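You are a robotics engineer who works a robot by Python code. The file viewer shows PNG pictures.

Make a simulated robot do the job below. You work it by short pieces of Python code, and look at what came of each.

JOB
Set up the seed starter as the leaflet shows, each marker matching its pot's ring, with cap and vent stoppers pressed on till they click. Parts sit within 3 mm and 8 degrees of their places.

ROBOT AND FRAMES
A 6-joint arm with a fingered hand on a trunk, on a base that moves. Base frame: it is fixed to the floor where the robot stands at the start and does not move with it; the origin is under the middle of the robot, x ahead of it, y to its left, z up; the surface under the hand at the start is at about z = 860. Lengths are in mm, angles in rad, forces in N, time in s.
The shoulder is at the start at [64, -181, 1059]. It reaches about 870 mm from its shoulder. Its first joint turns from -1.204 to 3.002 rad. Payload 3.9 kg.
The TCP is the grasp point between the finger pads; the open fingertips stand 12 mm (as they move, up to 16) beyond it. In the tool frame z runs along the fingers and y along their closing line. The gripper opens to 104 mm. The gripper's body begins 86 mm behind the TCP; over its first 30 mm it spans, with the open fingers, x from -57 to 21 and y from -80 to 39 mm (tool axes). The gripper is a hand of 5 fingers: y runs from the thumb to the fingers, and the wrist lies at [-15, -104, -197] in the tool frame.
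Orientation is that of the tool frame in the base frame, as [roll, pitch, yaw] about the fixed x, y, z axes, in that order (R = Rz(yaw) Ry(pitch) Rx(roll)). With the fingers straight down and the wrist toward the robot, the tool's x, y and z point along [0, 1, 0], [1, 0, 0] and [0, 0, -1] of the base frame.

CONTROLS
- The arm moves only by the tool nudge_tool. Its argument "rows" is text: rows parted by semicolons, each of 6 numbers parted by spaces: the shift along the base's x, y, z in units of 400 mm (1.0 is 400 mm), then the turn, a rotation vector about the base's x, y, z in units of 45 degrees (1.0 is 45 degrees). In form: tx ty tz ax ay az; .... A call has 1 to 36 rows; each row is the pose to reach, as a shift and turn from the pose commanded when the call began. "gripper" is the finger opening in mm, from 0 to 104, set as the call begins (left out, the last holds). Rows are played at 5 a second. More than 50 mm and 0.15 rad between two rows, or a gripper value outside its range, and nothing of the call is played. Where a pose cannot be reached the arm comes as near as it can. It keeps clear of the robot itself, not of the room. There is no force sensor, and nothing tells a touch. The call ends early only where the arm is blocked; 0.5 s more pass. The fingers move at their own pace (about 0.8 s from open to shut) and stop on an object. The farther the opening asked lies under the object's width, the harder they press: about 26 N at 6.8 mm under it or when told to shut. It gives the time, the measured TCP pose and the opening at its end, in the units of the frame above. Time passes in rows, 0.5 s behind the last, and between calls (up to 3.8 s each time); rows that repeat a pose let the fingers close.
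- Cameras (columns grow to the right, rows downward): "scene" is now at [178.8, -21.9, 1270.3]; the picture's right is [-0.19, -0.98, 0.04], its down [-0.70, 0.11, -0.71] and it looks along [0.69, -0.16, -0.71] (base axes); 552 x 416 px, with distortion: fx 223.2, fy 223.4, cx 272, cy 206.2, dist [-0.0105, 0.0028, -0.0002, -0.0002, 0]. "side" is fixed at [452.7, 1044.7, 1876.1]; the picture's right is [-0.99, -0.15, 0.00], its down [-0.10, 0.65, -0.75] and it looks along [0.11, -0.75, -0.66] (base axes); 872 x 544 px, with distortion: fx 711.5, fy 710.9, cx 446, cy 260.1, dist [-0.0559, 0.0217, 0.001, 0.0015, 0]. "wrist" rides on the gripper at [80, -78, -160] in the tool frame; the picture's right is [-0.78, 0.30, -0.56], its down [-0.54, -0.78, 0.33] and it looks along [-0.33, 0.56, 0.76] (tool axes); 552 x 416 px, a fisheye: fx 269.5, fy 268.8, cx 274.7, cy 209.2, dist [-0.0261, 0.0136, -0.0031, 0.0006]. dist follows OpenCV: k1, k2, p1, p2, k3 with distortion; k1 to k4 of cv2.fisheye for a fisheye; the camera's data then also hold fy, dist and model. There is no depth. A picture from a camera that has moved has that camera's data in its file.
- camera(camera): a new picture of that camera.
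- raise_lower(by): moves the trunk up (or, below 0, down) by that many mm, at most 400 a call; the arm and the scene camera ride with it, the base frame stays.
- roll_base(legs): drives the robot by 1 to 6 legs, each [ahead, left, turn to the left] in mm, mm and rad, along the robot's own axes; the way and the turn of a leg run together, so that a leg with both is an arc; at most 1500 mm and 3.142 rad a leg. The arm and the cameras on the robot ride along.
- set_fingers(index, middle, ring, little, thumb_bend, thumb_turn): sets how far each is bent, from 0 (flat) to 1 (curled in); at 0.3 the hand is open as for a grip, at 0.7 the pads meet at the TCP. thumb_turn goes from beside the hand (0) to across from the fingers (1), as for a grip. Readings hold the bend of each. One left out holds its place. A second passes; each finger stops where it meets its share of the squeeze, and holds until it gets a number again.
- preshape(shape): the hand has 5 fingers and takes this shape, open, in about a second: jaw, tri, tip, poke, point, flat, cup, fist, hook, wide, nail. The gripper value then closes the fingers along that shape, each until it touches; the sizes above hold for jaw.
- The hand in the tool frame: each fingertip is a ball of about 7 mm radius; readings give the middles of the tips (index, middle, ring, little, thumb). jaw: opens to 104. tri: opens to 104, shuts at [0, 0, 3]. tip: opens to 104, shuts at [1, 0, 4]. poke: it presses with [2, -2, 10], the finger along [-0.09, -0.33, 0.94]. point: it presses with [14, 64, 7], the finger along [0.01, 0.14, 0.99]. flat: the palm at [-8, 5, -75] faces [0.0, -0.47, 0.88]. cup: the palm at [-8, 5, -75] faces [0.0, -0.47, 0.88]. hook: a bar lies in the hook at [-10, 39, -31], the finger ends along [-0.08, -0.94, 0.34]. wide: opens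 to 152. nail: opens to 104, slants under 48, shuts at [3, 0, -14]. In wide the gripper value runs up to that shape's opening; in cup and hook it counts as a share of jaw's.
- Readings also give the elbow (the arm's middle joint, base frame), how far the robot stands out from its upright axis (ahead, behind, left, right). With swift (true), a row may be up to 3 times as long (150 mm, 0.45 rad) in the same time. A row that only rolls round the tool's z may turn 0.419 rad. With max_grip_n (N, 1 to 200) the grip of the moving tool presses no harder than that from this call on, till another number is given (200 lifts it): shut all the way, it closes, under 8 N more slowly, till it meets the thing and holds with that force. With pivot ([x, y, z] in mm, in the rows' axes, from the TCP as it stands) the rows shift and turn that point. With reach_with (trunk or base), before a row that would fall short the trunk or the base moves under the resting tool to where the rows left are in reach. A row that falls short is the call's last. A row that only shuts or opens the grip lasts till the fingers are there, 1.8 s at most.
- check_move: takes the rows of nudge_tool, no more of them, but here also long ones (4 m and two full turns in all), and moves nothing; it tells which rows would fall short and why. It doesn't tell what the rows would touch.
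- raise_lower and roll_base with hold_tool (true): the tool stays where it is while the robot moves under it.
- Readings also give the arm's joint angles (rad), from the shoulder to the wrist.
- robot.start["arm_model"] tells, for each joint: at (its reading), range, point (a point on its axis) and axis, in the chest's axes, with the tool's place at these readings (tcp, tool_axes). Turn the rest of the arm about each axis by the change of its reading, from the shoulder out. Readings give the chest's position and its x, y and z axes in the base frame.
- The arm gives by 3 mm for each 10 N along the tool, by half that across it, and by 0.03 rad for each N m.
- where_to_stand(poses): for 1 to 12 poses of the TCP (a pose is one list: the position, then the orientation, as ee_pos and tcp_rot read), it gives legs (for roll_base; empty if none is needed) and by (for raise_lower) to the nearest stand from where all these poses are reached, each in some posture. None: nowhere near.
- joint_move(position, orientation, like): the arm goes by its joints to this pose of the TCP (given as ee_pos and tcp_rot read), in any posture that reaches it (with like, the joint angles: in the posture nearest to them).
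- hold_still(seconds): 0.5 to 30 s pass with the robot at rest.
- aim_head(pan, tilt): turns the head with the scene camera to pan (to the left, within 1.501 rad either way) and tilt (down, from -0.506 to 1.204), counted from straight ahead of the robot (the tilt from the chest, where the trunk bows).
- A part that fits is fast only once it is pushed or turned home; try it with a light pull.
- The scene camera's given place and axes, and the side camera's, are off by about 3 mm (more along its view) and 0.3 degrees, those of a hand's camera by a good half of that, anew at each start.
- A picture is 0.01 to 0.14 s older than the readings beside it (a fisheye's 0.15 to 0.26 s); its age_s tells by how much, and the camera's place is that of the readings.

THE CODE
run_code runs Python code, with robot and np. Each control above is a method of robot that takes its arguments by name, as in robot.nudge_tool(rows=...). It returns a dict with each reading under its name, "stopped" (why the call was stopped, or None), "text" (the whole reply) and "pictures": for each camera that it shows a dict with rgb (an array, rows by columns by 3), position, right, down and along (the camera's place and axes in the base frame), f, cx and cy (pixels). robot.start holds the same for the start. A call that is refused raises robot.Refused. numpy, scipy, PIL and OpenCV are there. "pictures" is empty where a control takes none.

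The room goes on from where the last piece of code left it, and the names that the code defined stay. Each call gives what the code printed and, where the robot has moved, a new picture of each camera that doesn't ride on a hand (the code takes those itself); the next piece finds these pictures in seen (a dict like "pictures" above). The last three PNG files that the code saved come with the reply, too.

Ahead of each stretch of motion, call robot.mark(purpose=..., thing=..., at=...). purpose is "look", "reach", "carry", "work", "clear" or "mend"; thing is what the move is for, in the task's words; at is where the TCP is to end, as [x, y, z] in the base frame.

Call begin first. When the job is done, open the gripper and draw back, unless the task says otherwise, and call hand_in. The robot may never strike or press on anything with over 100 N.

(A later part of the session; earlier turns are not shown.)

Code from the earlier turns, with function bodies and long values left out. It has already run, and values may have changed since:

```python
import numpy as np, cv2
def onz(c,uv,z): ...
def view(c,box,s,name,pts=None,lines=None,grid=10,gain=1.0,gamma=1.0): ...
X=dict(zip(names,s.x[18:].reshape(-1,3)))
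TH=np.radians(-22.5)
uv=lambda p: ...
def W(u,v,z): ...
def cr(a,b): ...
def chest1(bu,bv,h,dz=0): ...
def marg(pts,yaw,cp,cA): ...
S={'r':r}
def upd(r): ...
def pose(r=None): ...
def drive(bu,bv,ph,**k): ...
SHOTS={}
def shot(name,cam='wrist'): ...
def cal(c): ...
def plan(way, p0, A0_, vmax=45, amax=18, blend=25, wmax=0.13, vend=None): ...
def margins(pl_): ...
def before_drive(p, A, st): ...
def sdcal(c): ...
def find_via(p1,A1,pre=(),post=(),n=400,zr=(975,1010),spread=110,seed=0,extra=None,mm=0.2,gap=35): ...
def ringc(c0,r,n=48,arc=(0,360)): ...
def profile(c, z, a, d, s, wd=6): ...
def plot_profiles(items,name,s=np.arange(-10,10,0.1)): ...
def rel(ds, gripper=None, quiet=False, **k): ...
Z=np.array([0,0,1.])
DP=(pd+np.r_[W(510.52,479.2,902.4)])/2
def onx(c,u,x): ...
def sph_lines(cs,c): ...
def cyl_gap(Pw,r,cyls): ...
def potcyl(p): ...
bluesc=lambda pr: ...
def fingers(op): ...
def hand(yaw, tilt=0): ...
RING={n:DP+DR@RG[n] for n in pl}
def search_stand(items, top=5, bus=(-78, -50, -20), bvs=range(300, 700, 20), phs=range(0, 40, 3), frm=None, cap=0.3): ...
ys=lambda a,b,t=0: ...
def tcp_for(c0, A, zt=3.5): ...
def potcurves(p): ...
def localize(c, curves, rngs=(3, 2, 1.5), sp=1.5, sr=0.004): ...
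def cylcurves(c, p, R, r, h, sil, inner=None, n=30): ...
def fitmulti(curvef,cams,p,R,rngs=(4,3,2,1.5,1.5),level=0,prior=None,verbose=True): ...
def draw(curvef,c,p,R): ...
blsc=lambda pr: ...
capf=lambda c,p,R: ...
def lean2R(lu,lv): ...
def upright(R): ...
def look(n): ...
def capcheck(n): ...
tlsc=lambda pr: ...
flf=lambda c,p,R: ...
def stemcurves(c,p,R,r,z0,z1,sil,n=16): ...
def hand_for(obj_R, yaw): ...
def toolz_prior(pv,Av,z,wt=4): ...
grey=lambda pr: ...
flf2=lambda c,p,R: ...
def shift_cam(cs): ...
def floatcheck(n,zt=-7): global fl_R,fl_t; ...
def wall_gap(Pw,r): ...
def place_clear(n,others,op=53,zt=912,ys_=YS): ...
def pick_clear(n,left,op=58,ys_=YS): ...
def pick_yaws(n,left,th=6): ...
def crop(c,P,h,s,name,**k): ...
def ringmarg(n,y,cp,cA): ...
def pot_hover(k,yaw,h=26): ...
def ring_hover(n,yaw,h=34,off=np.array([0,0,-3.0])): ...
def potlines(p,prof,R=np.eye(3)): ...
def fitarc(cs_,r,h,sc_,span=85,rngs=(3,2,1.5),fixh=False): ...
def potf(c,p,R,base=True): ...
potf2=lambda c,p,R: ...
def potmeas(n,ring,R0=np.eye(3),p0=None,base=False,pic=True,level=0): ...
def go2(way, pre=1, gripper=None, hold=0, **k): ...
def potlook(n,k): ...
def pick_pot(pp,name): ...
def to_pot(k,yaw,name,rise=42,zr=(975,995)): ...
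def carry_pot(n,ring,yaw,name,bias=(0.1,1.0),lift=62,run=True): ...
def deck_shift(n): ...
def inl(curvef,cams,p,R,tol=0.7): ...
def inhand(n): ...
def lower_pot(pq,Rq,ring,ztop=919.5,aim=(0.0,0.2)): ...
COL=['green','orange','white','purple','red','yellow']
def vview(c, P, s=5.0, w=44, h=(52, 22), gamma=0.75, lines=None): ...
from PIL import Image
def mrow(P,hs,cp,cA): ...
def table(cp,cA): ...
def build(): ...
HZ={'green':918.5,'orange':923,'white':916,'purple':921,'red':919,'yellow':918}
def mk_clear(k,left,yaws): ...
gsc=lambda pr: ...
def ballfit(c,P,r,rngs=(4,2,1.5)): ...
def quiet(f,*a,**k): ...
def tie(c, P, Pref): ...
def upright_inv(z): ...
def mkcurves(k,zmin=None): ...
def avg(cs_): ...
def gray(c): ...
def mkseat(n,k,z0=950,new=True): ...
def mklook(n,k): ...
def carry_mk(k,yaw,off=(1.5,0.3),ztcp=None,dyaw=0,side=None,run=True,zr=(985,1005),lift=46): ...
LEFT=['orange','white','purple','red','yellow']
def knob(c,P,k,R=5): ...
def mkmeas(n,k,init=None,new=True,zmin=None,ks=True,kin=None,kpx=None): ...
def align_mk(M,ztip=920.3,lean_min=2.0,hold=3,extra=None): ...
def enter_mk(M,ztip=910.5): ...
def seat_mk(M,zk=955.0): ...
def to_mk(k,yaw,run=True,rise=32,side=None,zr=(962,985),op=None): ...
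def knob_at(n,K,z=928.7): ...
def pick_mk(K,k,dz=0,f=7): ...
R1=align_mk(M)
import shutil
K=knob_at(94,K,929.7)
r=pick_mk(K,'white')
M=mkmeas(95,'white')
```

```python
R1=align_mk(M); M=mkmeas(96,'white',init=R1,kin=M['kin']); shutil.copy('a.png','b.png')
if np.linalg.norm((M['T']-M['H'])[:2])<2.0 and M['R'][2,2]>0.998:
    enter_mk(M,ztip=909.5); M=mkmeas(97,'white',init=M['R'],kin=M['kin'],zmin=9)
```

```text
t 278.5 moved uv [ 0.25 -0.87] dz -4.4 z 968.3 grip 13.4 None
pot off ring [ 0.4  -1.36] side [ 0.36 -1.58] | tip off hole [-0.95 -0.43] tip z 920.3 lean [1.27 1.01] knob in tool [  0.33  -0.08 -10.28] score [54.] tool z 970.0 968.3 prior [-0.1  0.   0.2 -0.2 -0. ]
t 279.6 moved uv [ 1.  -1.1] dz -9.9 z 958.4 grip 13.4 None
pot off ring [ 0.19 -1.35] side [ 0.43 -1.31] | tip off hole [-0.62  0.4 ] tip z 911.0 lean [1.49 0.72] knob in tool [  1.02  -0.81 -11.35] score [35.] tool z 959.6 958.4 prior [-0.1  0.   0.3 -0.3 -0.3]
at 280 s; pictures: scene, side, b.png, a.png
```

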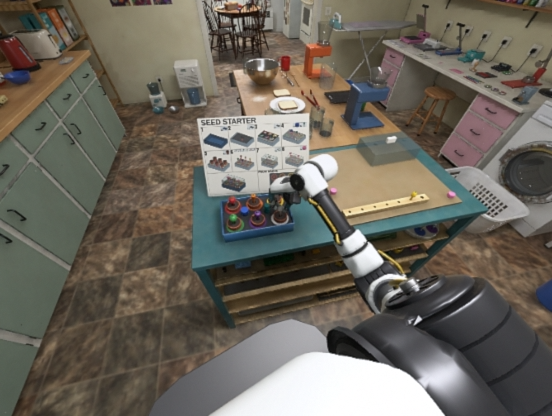

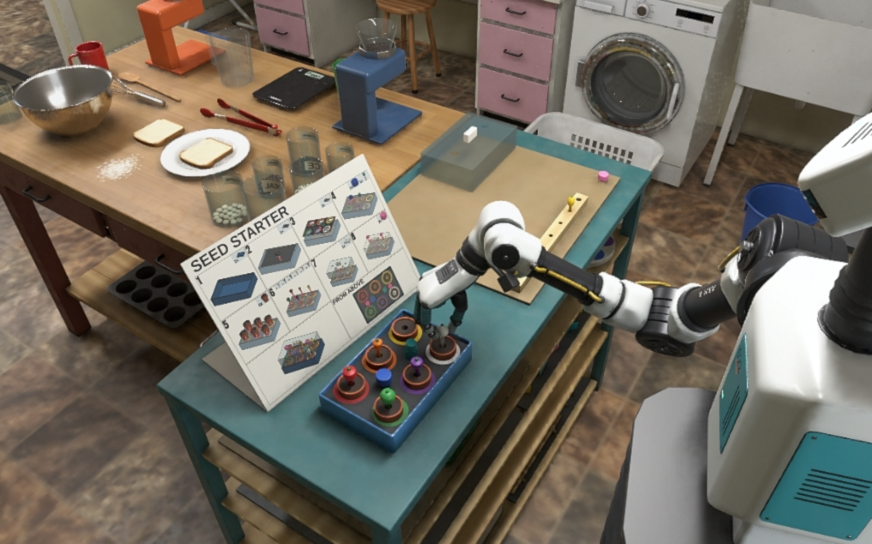

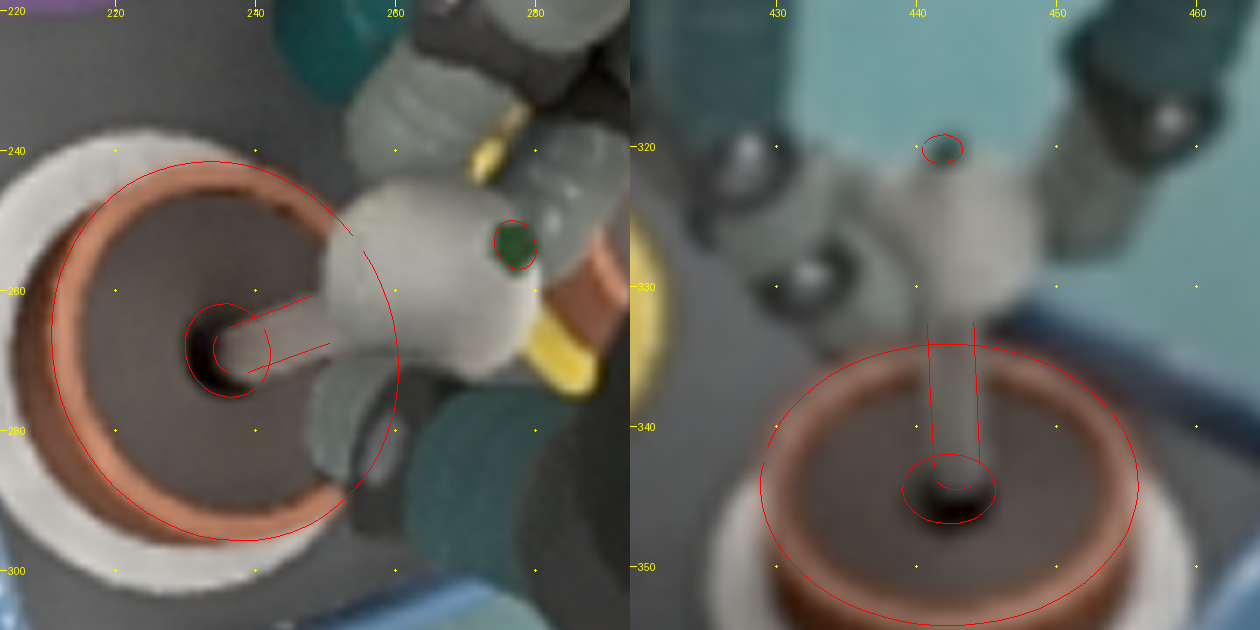

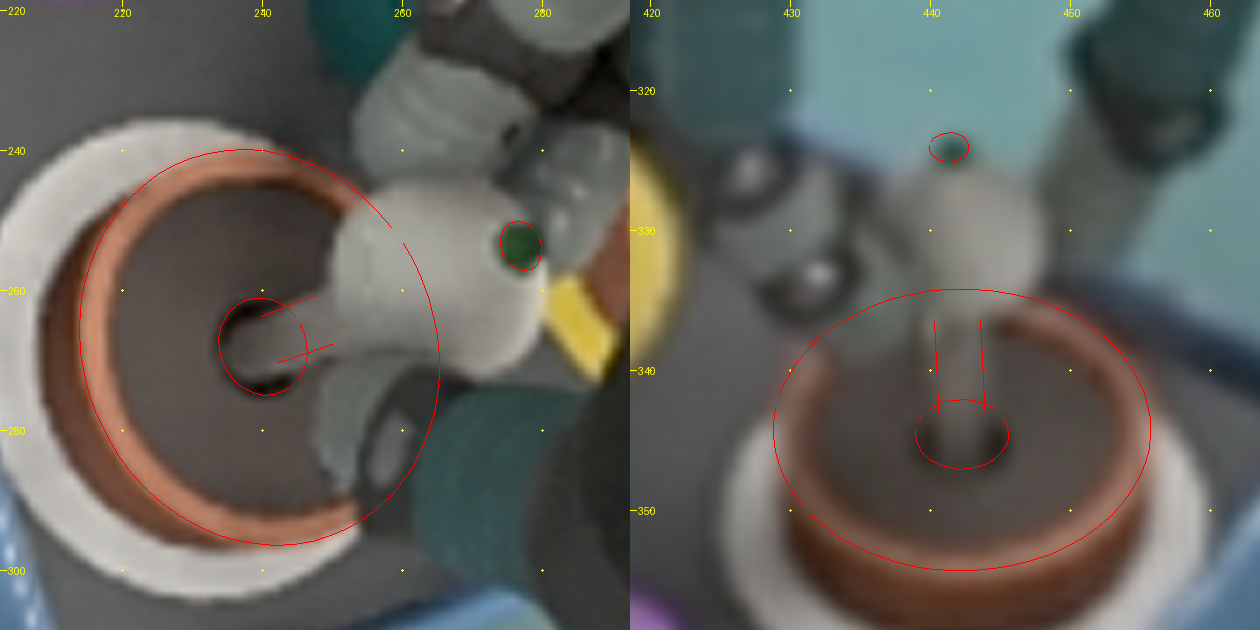

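```python
seat_mk(M,zk=955.5); LEFT.remove('white')
way=to_mk('yellow',-38,op=34,rise=34); K=mklook(98,'yellow')
```

```text
t 280.4 moved uv [-0.32 -0.02] dz -15.5 z 942.9 grip 13.1 None
via [508.64  21.76] 974 yaw -10 min margin 0.26 leaf gap 125
[0.58 0.55 0.56 0.5  0.42 0.35 0.29 0.26 0.28 0.36 0.42 0.34 0.3  0.32 0.39 0.45]
[[ 468.  469.  473.  478.  482.  487.  491.  496.  501.  505.  504.  488.  471.  454.  444.  442.]
 [ 400.  392.  351.  308.  266.  223.  181.  139.   96.   54.   13.  -24.  -60.  -97. -119. -123.]
 [ 955.  976.  977.  976.  976.  976.  975.  975.  975.  975.  973.  970.  966.  962.  957.  949.]]
t 286.1 rows 21 tcp [ 362.7 -284.5  948.7] err [ 1.79 -1.7  -0.3 ] rot err mrad [5.25 4.12 0.12] grip 35.4 stopped None
knob [ 442.18 -122.47] prior [ 441.71 -123.13] in tool [ 0.16 -2.26 18.72]
at 286 s; pictures: scene, side, a.png
```

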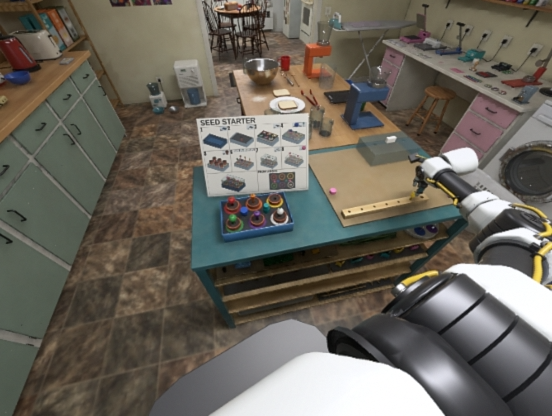

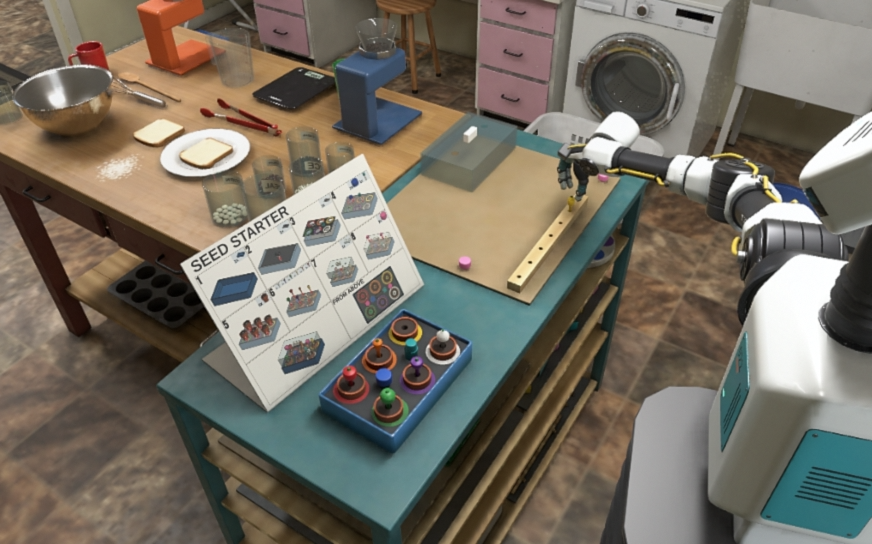

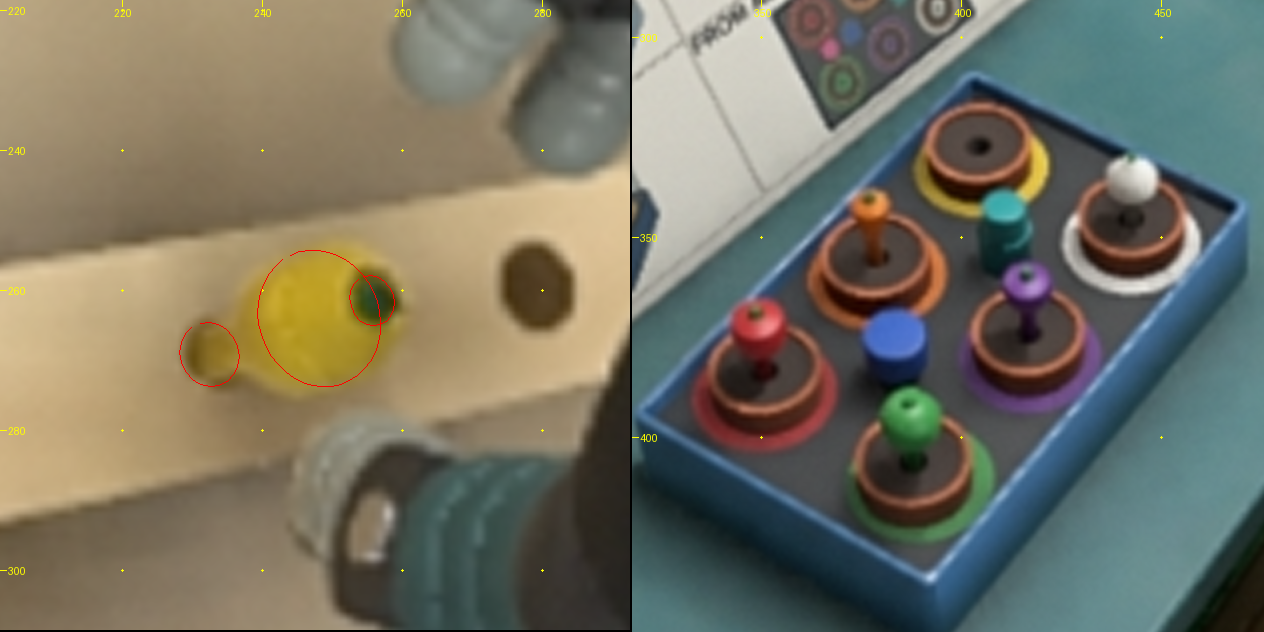

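```python
K=knob_at(98,K,929.7); HZ['yellow']=918.5
r=pick_mk(K,'yellow'); assert 5<r['grip_width']<20
way=carry_mk('yellow',38,off=(0.5,-0.8),dyaw=3,ztcp=pose()[0][2]+55,side=(50,30))
M=mkmeas(99,'yellow')
```

```text
t 287.1 rows 3 tcp [ 360.8 -280.7  919.3] err [-0.7   2.27 -2.2 ] rot err mrad [ 1.86 -1.25  0.  ] grip 35.4 stopped None
t 288.6 grip 11.7 tcp [360.6, -281.8, 920.7] tips [[8.5, 12.1, 4.2], [-8.8, 10.4, 4.2], [-24.8, -6.9, -58.4], [-35.8, -8.2, -64.2], [-0.3, -13.3, 2.5]] None
via [526.31 202.16] 989 yaw 10 min margin 0.34 leaf gap 90
[0.43 0.38 0.47 0.5  0.44 0.36 0.34 0.36 0.42 0.5  0.59 0.68 0.64 0.56 0.49 0.48 0.5 ]
[[ 441.  441.  466.  493.  498.  503.  508.  513.  518.  523.  528.  533.  538.  543.  547.  549.  549.]
 [-122. -122. -107.  -80.  -38.    4.   46.   88.  130.  172.  214.  256.  298.  339.  380.  397.  398.]
 [ 931.  957.  974.  981.  982.  983.  984.  985.  987.  988.  989.  990.  991.  992.  993.  986.  976.]]
stem gap 43.8
t 293.4 rows 20 tcp [659.2 157.2 975.4] err [-0.54  0.16 -0.3 ] rot err mrad [-3.86 -4.8  -1.31] grip 9.5 stopped None
pot off ring [ 0.94 -0.3 ] side [ 0.89 -1.28] | tip off hole [-2.5   1.81] tip z 926.5 lean [ 1.03 -0.05] knob in tool [-0.23  1.37 -9.25] score [74. 75. 76.] tool z 977.2 975.4 prior [-0.1  0.   0.3 -0.2 -0.5]
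at 293 s; pictures: scene, side, a.png
```

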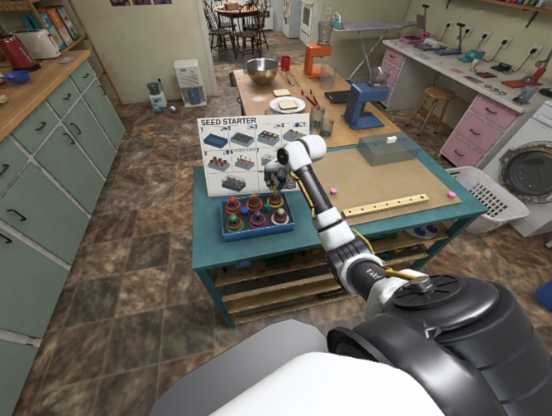

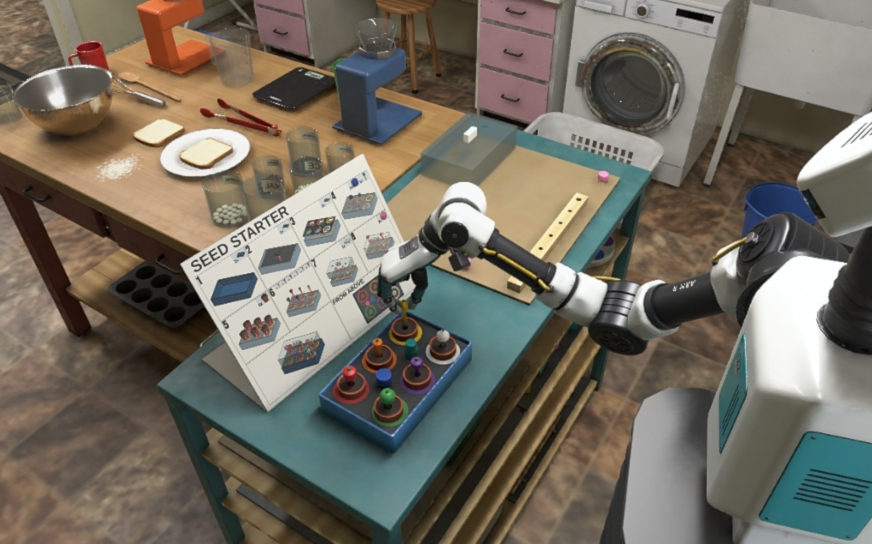

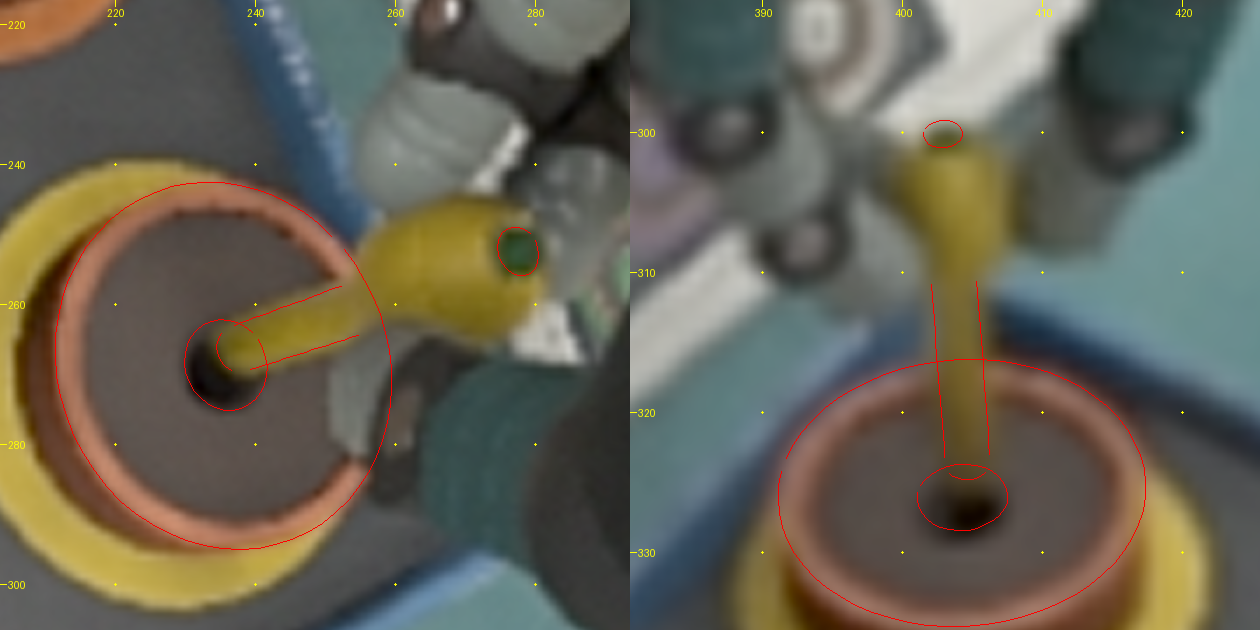

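```python
R1=align_mk(M,ztip=921); M=mkmeas(100,'yellow',init=R1,kin=M['kin']); shutil.copy('a.png','b.png')
if np.linalg.norm((M['T']-M['H'])[:2])<2.0 and M['R'][2,2]>0.998:
    enter_mk(M,ztip=909.5); M=mkmeas(101,'yellow',init=M['R'],kin=M['kin'],zmin=9)
```

```text
t 294.5 moved uv [ 2.42 -1.92] dz -4.5 z 970.9 grip 9.5 None
pot off ring [ 0.92 -0.27] side [ 0.9  -1.28] | tip off hole [ 1.23 -0.6 ] tip z 920.4 lean [ 1.36 -0.15] knob in tool [-0.65  1.85 -8.68] score [48.] tool z 971.7 970.9 prior [-0.  -0.  -0.   1.9 -2.3]
t 295.6 moved uv [-1.31  0.54] dz -11.3 z 959.6 grip 9.6 None
pot off ring [ 0.79 -0.29] side [ 0.63 -0.97] | tip off hole [-0.64  0.71] tip z 910.2 lean [ 1.89 -0.65] knob in tool [-0.38  1.46 -9.56] score [42.] tool z 960.6 959.6 prior [-0.1  0.   0.2 -0.2 -0.1]
at 296 s; pictures: scene, side, b.png, a.png
```

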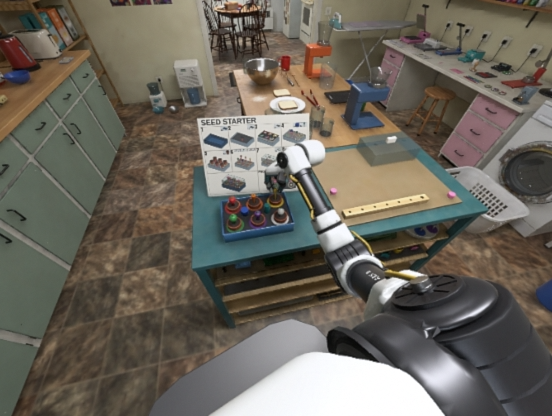

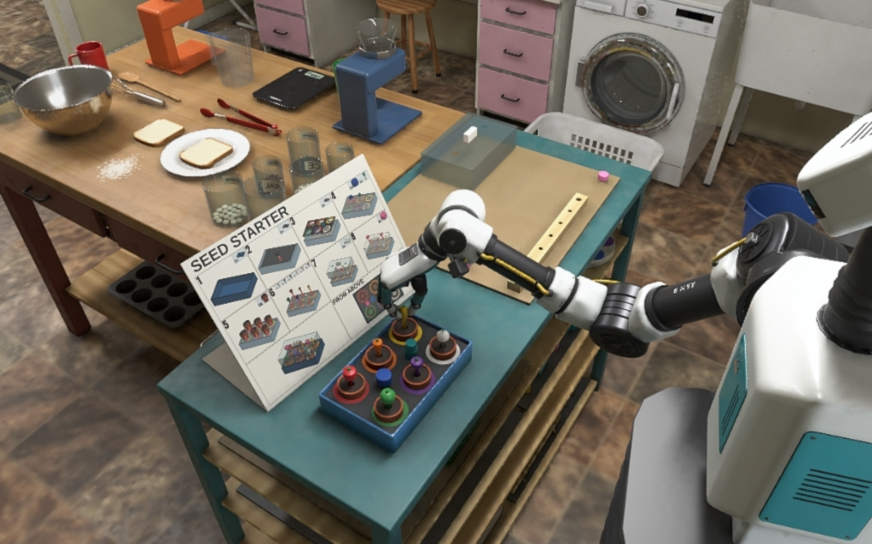

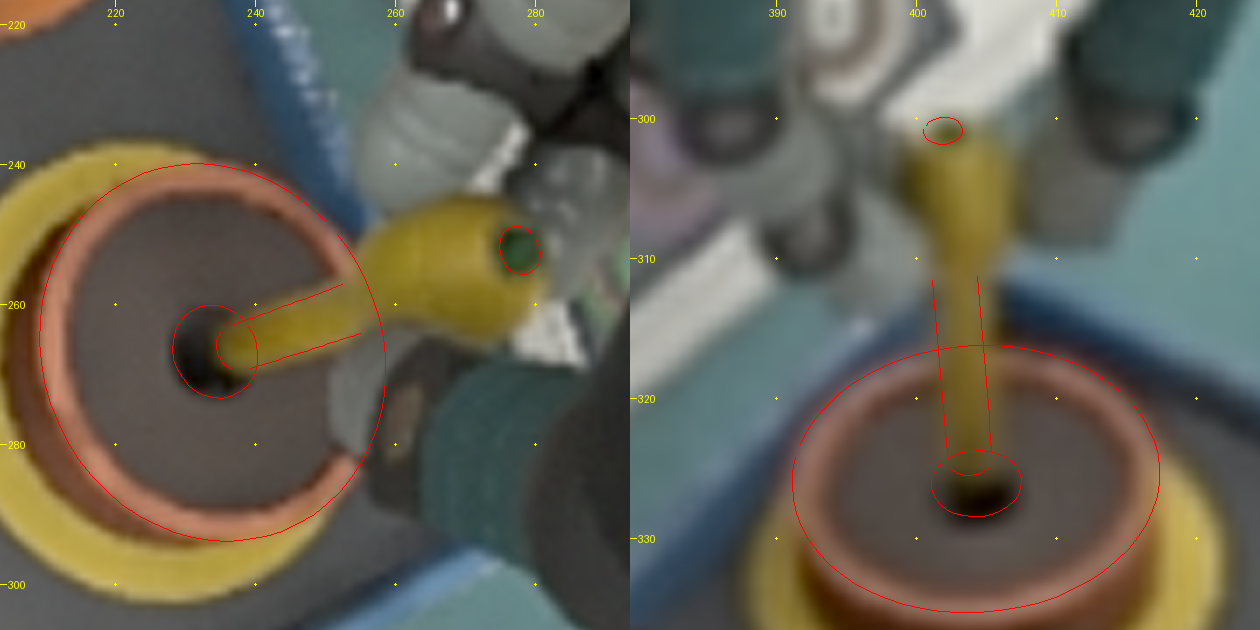

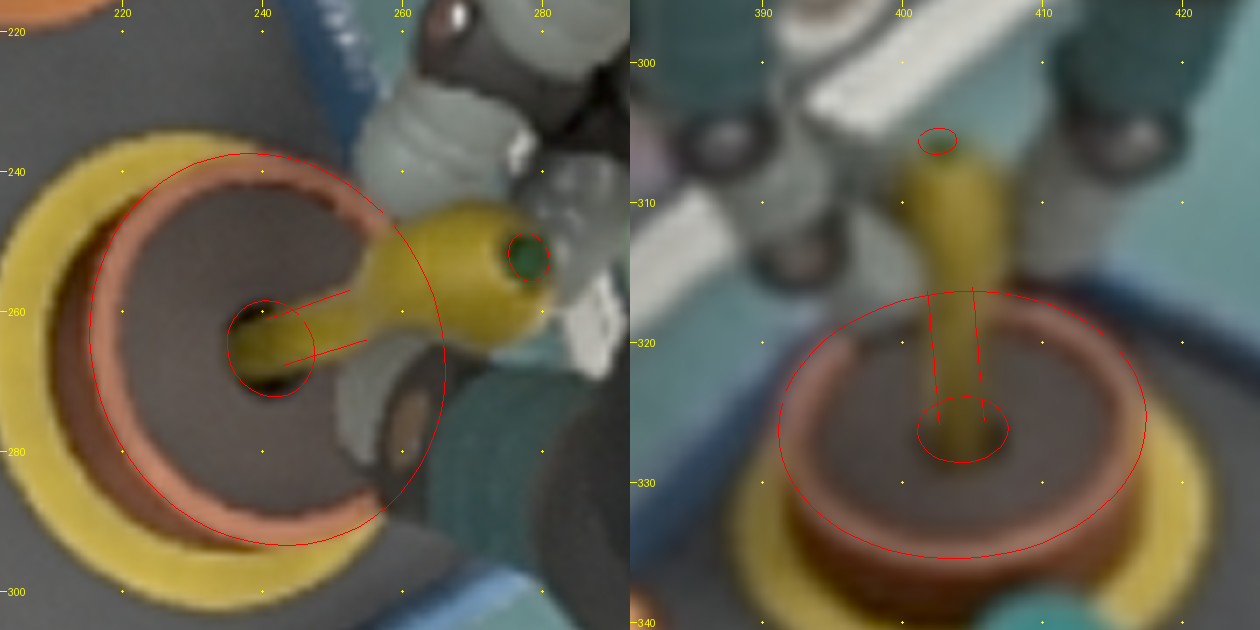

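```python
seat_mk(M,zk=955); LEFT.remove('yellow')
print({k:(uv(X[k]).round(1),round(X[k][2],1)) for k in X if k[:4] in('dome','vent','hand','pink') or k[0] in 'dh'})
DH=W(755,-212,948)
items={'dome':(DH,[(0,0)])}
R_=search_stand(items,top=6,bus=(-20,0,15,30),bvs=range(60,400,20),phs=range(0,40,3),frm=(-75,565,15),cap=0.3)
items={'place':(W(511,478,981),[(-2,0)]),'pinkA':(X['pinkA'],ys(-60,80)),'ventL':(W(514,552,985),ys(0,80)),'ventR':(W(508,404,985),ys(0,80))}
R_=search_stand(items,top=6,bus=(-78,-60,-45,-20),bvs=range(460,700,20),phs=range(6,40,3),frm=(30,200,18),cap=0.3)
items={'pinkB':(X['pinkB']-Z*3,ys(-100,90)),'ventR':(W(508,404,985),ys(0,90))}
R_=search_stand(items,top=6,bus=(-78,-50,-20,10,30),bvs=range(200,560,20),phs=range(0,40,3),frm=(-60,560,20),cap=0.3)
```

```text
t 296.4 moved uv [-1.46 -0.93] dz -14.6 z 945.0 grip 10.5 None
{'pinkA': (array([563.8, 147. ]), np.float64(888.0)), 'pinkB': (array([ 431.6, -310.5]), np.float64(885.1)), 'dome_nlb': (array([683.4, -97.2]), np.float64(869.9)), 'dome_nlt': (array([684.8, -96.7]), np.float64(932.5)), 'dome_flt': (array([826.7, -96.2]), np.float64(935.3)), 'dome_nrt': (array([ 681. , -328.2]), np.float64(935.7)), 'dome_frt': (array([ 833.3, -334. ]), np.float64(930.9)), 'ventL': (array([ 756.6, -139.5]), np.float64(933.3)), 'ventR': (array([ 756.2, -289.6]), np.float64(932.7))}
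   (0.3, (30, 200, 21), {'dome': ((0, 0), 0.3)})
   (0.33, (30, 180, 18), {'dome': ((0, 0), 0.33)})
   (0.33, (30, 160, 15), {'dome': ((0, 0), 0.33)})
   (0.33, (30, 220, 27), {'dome': ((0, 0), 0.33)})
   (0.37, (30, 200, 24), {'dome': ((0, 0), 0.37)})
   (0.4, (30, 180, 21), {'dome': ((0, 0), 0.4)})
   (0.31, (-45, 680, 18), {'place': ((-2, 0), 0.31), 'pinkA': ((-40, 0), 0.63), 'ventL': ((45, 0), 0.4), 'ventR': ((70, 0), 0.5)})
   (0.32, (-78, 640, 27), {'place': ((-2, 0), 0.32), 'pinkA': ((-60, 0), 0.54), 'ventL': ((50, 0), 0.54), 'ventR': ((80, 0), 0.35)})
   (0.36, (-78, 660, 24), {'place': ((-2, 0), 0.36), 'pinkA': ((-45, 0), 0.57), 'ventL': ((45, 0), 0.49), 'ventR': ((80, 0), 0.49)})
   (0.33, (-60, 680, 21), {'place': ((-2, 0), 0.33), 'pinkA': ((-40, 0), 0.58), 'ventL': ((45, 0), 0.48), 'ventR': ((75, 0), 0.49)})
   (0.36, (-78, 680, 21), {'place': ((-2, 0), 0.36), 'pinkA': ((-40, 0), 0.45), 'ventL': ((45, 0), 0.45), 'ventR': ((70, 0), 0.53)})
   (0.3, (-60, 660, 21), {'place': ((-2, 0), 0.3), 'pinkA': ((-50, 0), 0.64), 'ventL': ((50, 0), 0.42), 'ventR': ((75, 0), 0.52)})
   (0.19, (-20, 420, 21), {'pinkB': ((-95, 0), 0.19), 'ventR': ((60, 0), 0.19)})
   (0.19, (-78, 360, 24), {'pinkB': ((-95, 0), 0.29), 'ventR': ((55, 0), 0.19)})
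   (0.19, (-78, 380, 24), {'pinkB': ((-85, 0), 0.19), 'ventR': ((55, 0), 0.21)})
   (0.18, (-78, 380, 21), {'pinkB': ((-80, 0), 0.27), 'ventR': ((50, 0), 0.18)})
   (0.17, (10, 440, 18), {'pinkB': ((-95, 0), 0.19), 'ventR': ((60, 0), 0.17)})
   (0.18, (-78, 340, 24), {'pinkB': ((-100, 0), 0.33), 'ventR': ((55, 0), 0.18)})
at 296 s; pictures: scene, side
```

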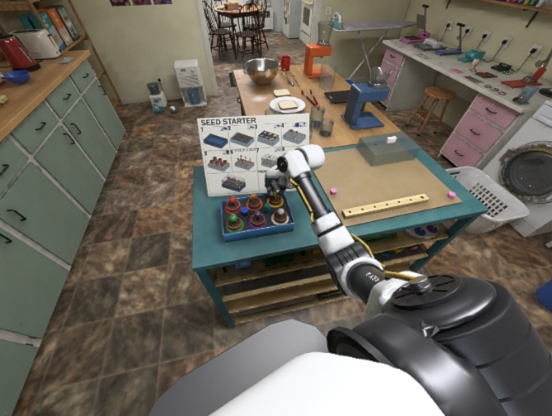

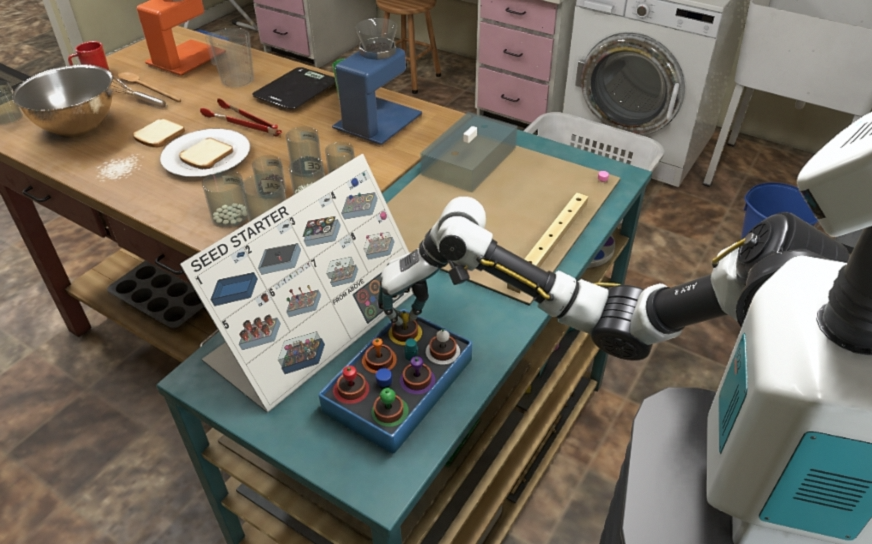

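```python
print({k:v for k,v in S['r'].items() if k not in('pictures','text')})
seen_=set()
for n,c in SHOTS.items():
    if 'state' in c and 'robot x, y, heading' in c['state']:
        x,y,h=c['state']['robot x, y, heading']; t=(round(uv(np.array([x,y,0]))[0]/5)*5,round(uv(np.array([x,y,0]))[1]/5)*5,round(np.degrees(h-TH)))
        if t not in seen_: seen_.add(t); print(n,t)
stD=(25,190,21); AD=hand(0); pD=W(756,-214,990); pb,Ab=before_drive(pD,AD,stD); print(uv(pb),pb[2])
p0,A0_=pose(); way=find_via(pb,Ab,pre=[(p0+Z*34,A0_)],zr=(980,995),n=800,gap=40)
pl_=plan(way,p0,A0_); print(np.round(margins(pl_),2)); print(np.round([np.r_[uv(p),p[2]] for p,A in pl_]).T)
cp,cA=chest1(stD[0],stD[1],TH+np.radians(stD[2])); print(marg([W(756,-214,z) for z in (948,990,1040)],0,cp,cA)[1])
```

```text
{'stopped': None, 't': 296.4, 'ee_pos': [658.0, 155.2, 945.0], 'tcp_rot': [3.138, 0.005, 1.84], 'grip_width': 10.5, 'shape': 'tri', 'bend': [0.67, 0.68, 1.0, 1.0, 0.66, 1.0], 'fingertips': [[7.9, 12.2, 3.7], [-8.8, 10.4, 4.2], [-24.8, -4.2, -65.5], [-37.3, -6.3, -70.9], [-0.3, -13.3, 2.5]], 'joint angles': [0.45, 0.372, 0.0, 1.546, 0.609, -1.391, -0.379], 'elbow': [277.1, 226.1, 1059.4], "joints allow a turn about the tool's z of": [2.793, -1.222], 'trunk travel left (down, up)': [-425.0, 32.0], 'robot x, y, heading': [147.1, 551.2, -0.126], 'stands out': [609.0, 323.0, 284.0, 421.0], 'chest position': [120.9, 548.5, 1322.1], 'chest axes': [[0.9918, -0.1279, -0.0046], [0.1279, 0.9918, 0.003], [0.0042, -0.0035, 1.0]], 'head pan, tilt': [-0.499, 0.852]}
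w0 (0, 0, 22)
w1 (-10, 275, 10)
w5 (-40, 590, 21)
w10 (20, 80, 50)
w13 (-60, 20, 50)
w14 (-50, 330, 50)
w19 (-70, 530, 17)
w21 (-70, 535, 17)
w59 (-80, 445, 21)
w73 (-75, 565, 15)
[612.07  90.7 ] 990.0
via [587.27 207.32] 986 yaw 9 min margin 0.42 leaf gap 44
[0.54 0.53 0.58 0.63 0.67 0.71 0.74 0.62 0.49 0.42]
[[549. 551. 559. 568. 577. 585. 594. 603. 610. 612.]
 [395. 385. 345. 302. 260. 217. 174. 132. 103.  91.]
 [957. 976. 981. 982. 984. 985. 987. 988. 990. 990.]]
[0.28 0.41 0.49]
at 296 s; pictures: none, as the robot has not moved
```

```python
robot.mark(purpose='reach',thing='dome',at=list(map(float,W(756,-214,948))))
go2(way,gripper=36,pre=2); drive(*stD); upd(robot.hold_still(seconds=0.5))
w,sd=look(102); cw=cal(w); p,A=pose(); print(uv(p),p[2],np.degrees(np.arctan2(A[1,1],A[0,1])-TH))
sc=shot('sc102','scene')
Image.fromarray(cw['rgb']).resize((1104,832),Image.BICUBIC).save('a.png'); crop(sd,DP+Z*15,80,6,'b.png',grid=50)
```

```text
t 300.4 rows 12 tcp [ 601.2 -152.1  989.9] err [ 1.01 -1.67 -0.1 ] rot err mrad [2.51 0.46 5.72] grip 36.1 stopped None
leg [ -21.87 -388.18    0.1 ] -> base [ 29.78 180.    20.55] None
[ 756.31 -226.41] 988.7 0.05231823810462379
at 305 s; pictures: scene, side, a.png, b.png
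```

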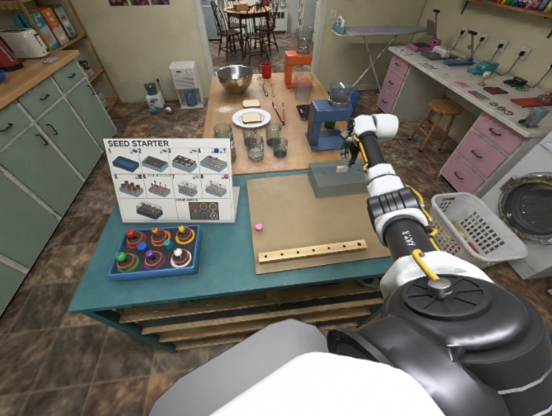

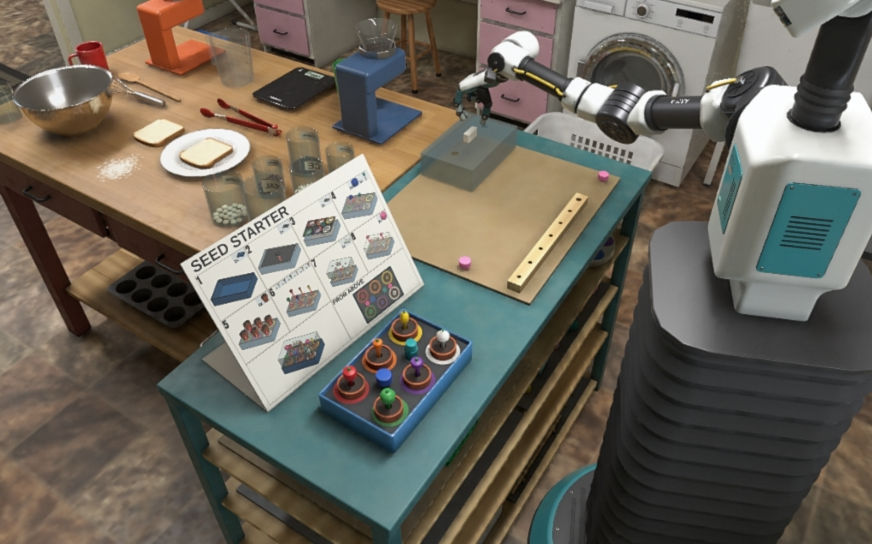

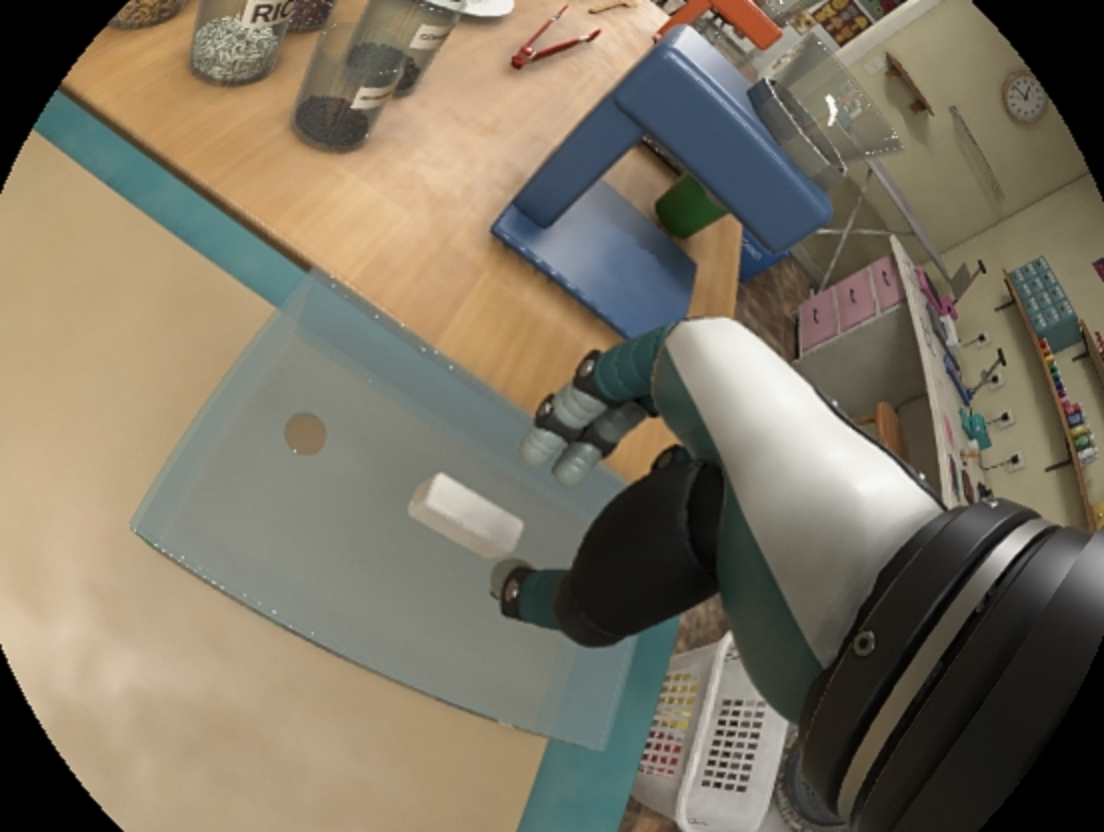

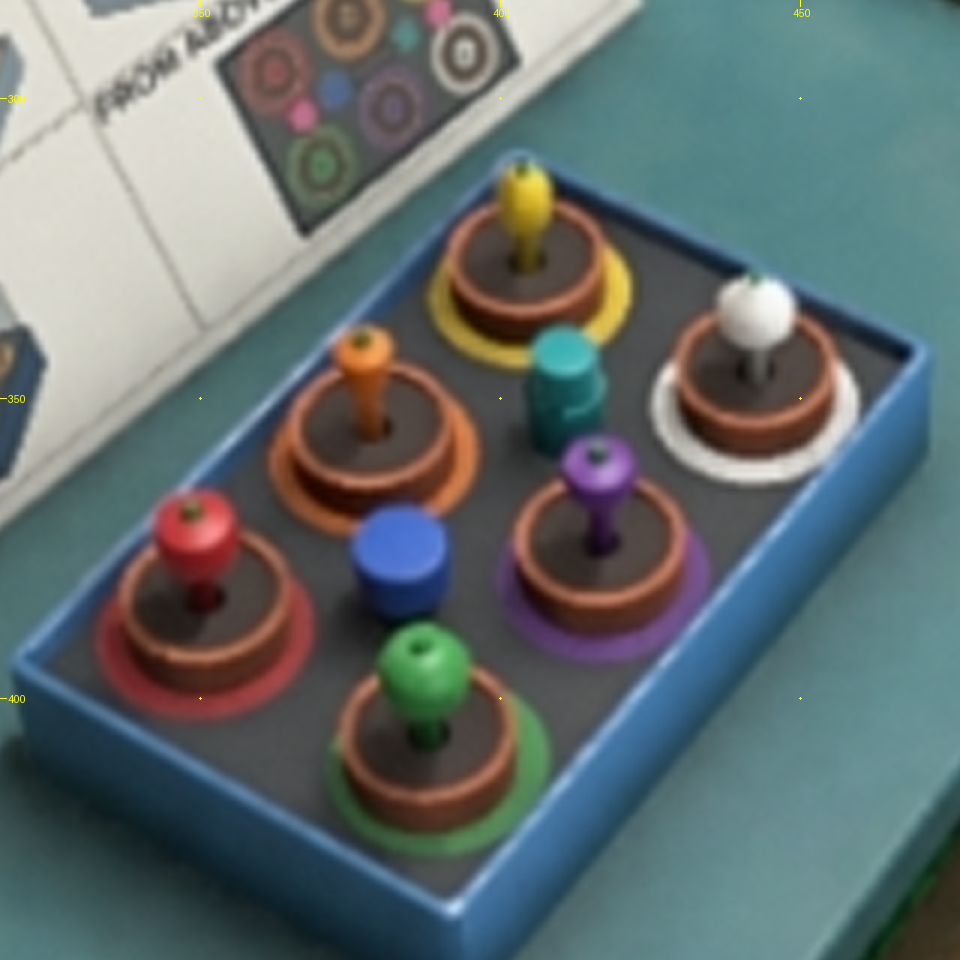

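```python
sds=[shot('tmp','side') for i in range(4)]; sda=sdcal(avg(sds)); cs=shift_cam(sda); HOLE={}
for k in COL:
    P0=np.r_[RING[k][:2],918.3]
    pq,Rq=fitmulti(potf2,[cs],P0,np.eye(3),rngs=(2,1.5,1.2),prior=lambda p,R:np.tile([(p[2]-918.3)*.5],10),verbose=False); HOLE[k]=pq
    kn=knob(cs,np.r_[pq[:2],953.5],k,R=2.2); zs=np.arange(945,965,.1); dd=[np.linalg.norm(onz(cs,kn,z)[:2]-pq[:2]) for z in zs]
    print(k,'pot off',uv(pq-P0),'lean',np.degrees(uv(Rq[:,2])).round(1),'knob z',round(zs[np.argmin(dd)],1),'miss',round(min(dd),1))
print('deck shift',uv(sda['position']-cs['position']))
view(cw,(50,120,350,390),4,'a.png',grid=20,gain=1.2); view(sda,(410,100,530,200),9,'b.png',gain=1.3)
c_=cal('sc102'); view(c_,(295,150,385,210),12,'c.png',gain=1.3)
```

```text
green pot off [2.1  1.11] lean [0.1 0.8] knob z 952.9 miss 0.9
orange pot off [-0.53 -0.11] lean [ 0.4 -0.3] knob z 957.0 miss 0.7
white pot off [ 0.45 -2.14] lean [0.2 0.6] knob z 959.0 miss 6.0
purple pot off [ 1.35 -1.35] lean [-0.4 -0.4] knob z 952.6 miss 0.1
red pot off [-0.36 -2.08] lean [ 3.4 -0.3] knob z 953.3 miss 1.5
yellow pot off [ 0.85 -1.51] lean [-0.2  0.8] knob z 964.9 miss 0.5
deck shift [ 1.41 -1.78]
at 305 s; pictures: a.png, b.png, c.png
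```

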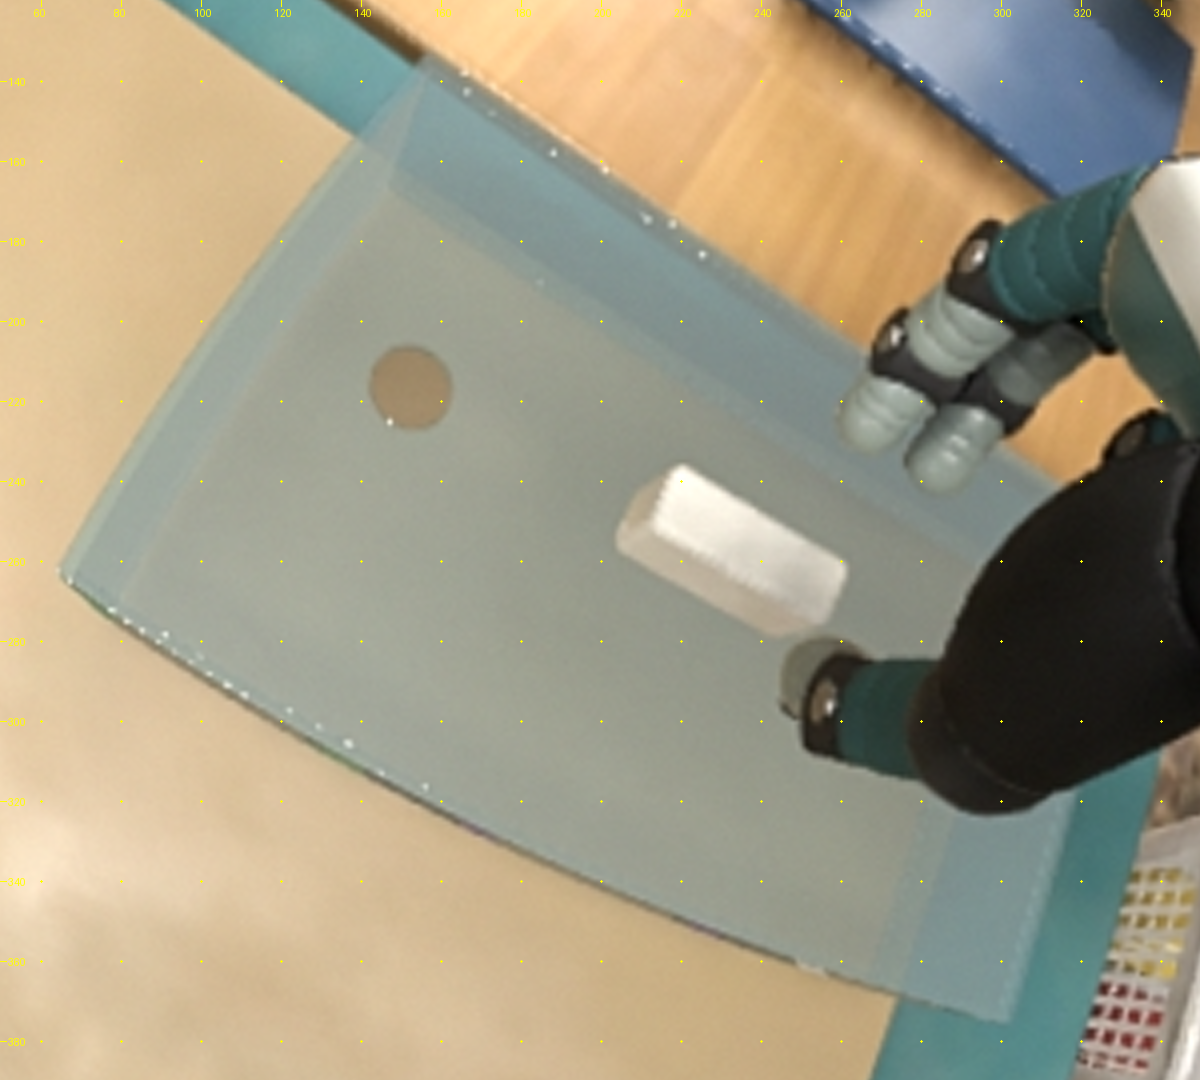

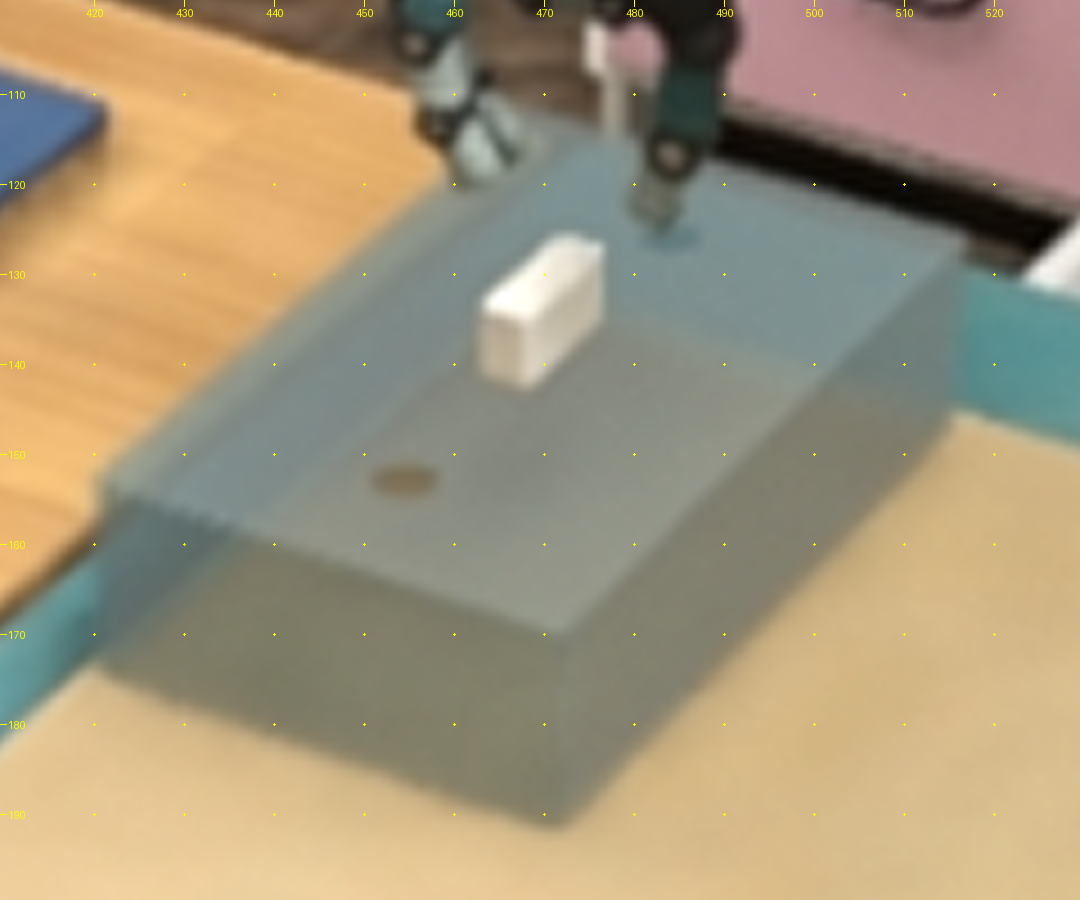

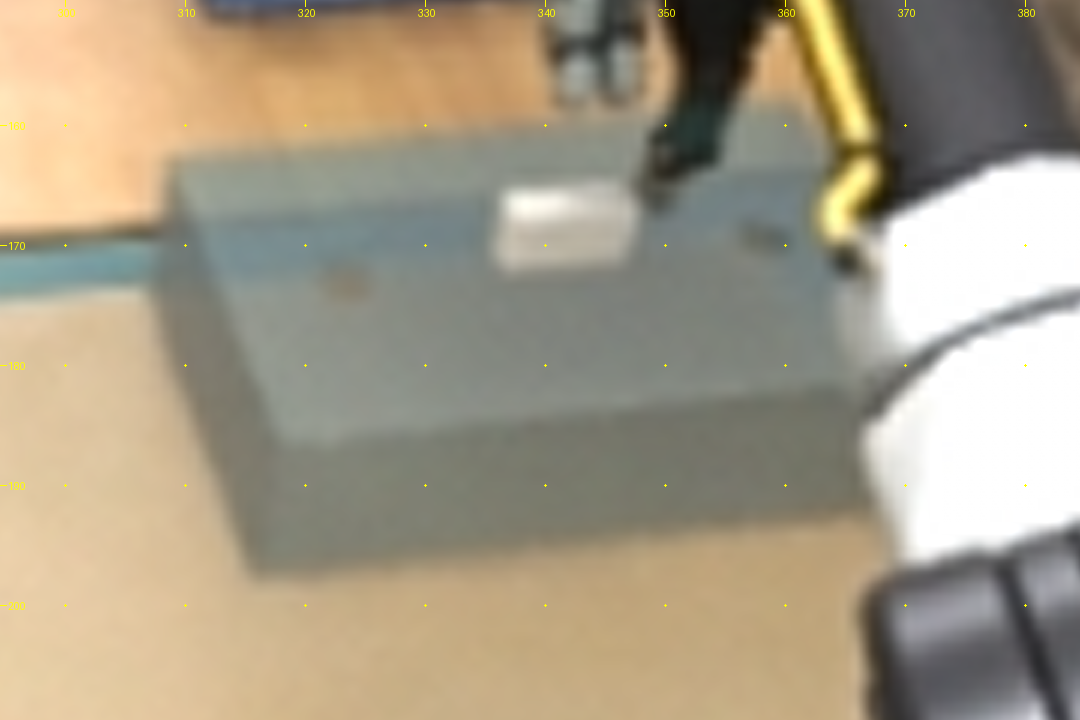

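```python
L=[]
for k in COL: L+=[ringc(np.r_[HOLE[k][:2],954],2.5,16)[0],ringc(HOLE[k],24.3,40)[0]]
crop(cs,DP+Z*25,72,7,'a.png',grid=50,lines=L)
for k,px in (('yellow',(403.5,311.5)),('white',(442.8,330))):
    zs=np.arange(945,965,.1); dd=[np.linalg.norm(onz(cs,px,z)[:2]-HOLE[k][:2]) for z in zs]; print(k,zs[np.argmin(dd)],min(dd))
```

```text
yellow 955.2000000000023 0.014370476394140557
white 954.5000000000022 0.7615315263725605
at 305 s; pictures: a.png
```

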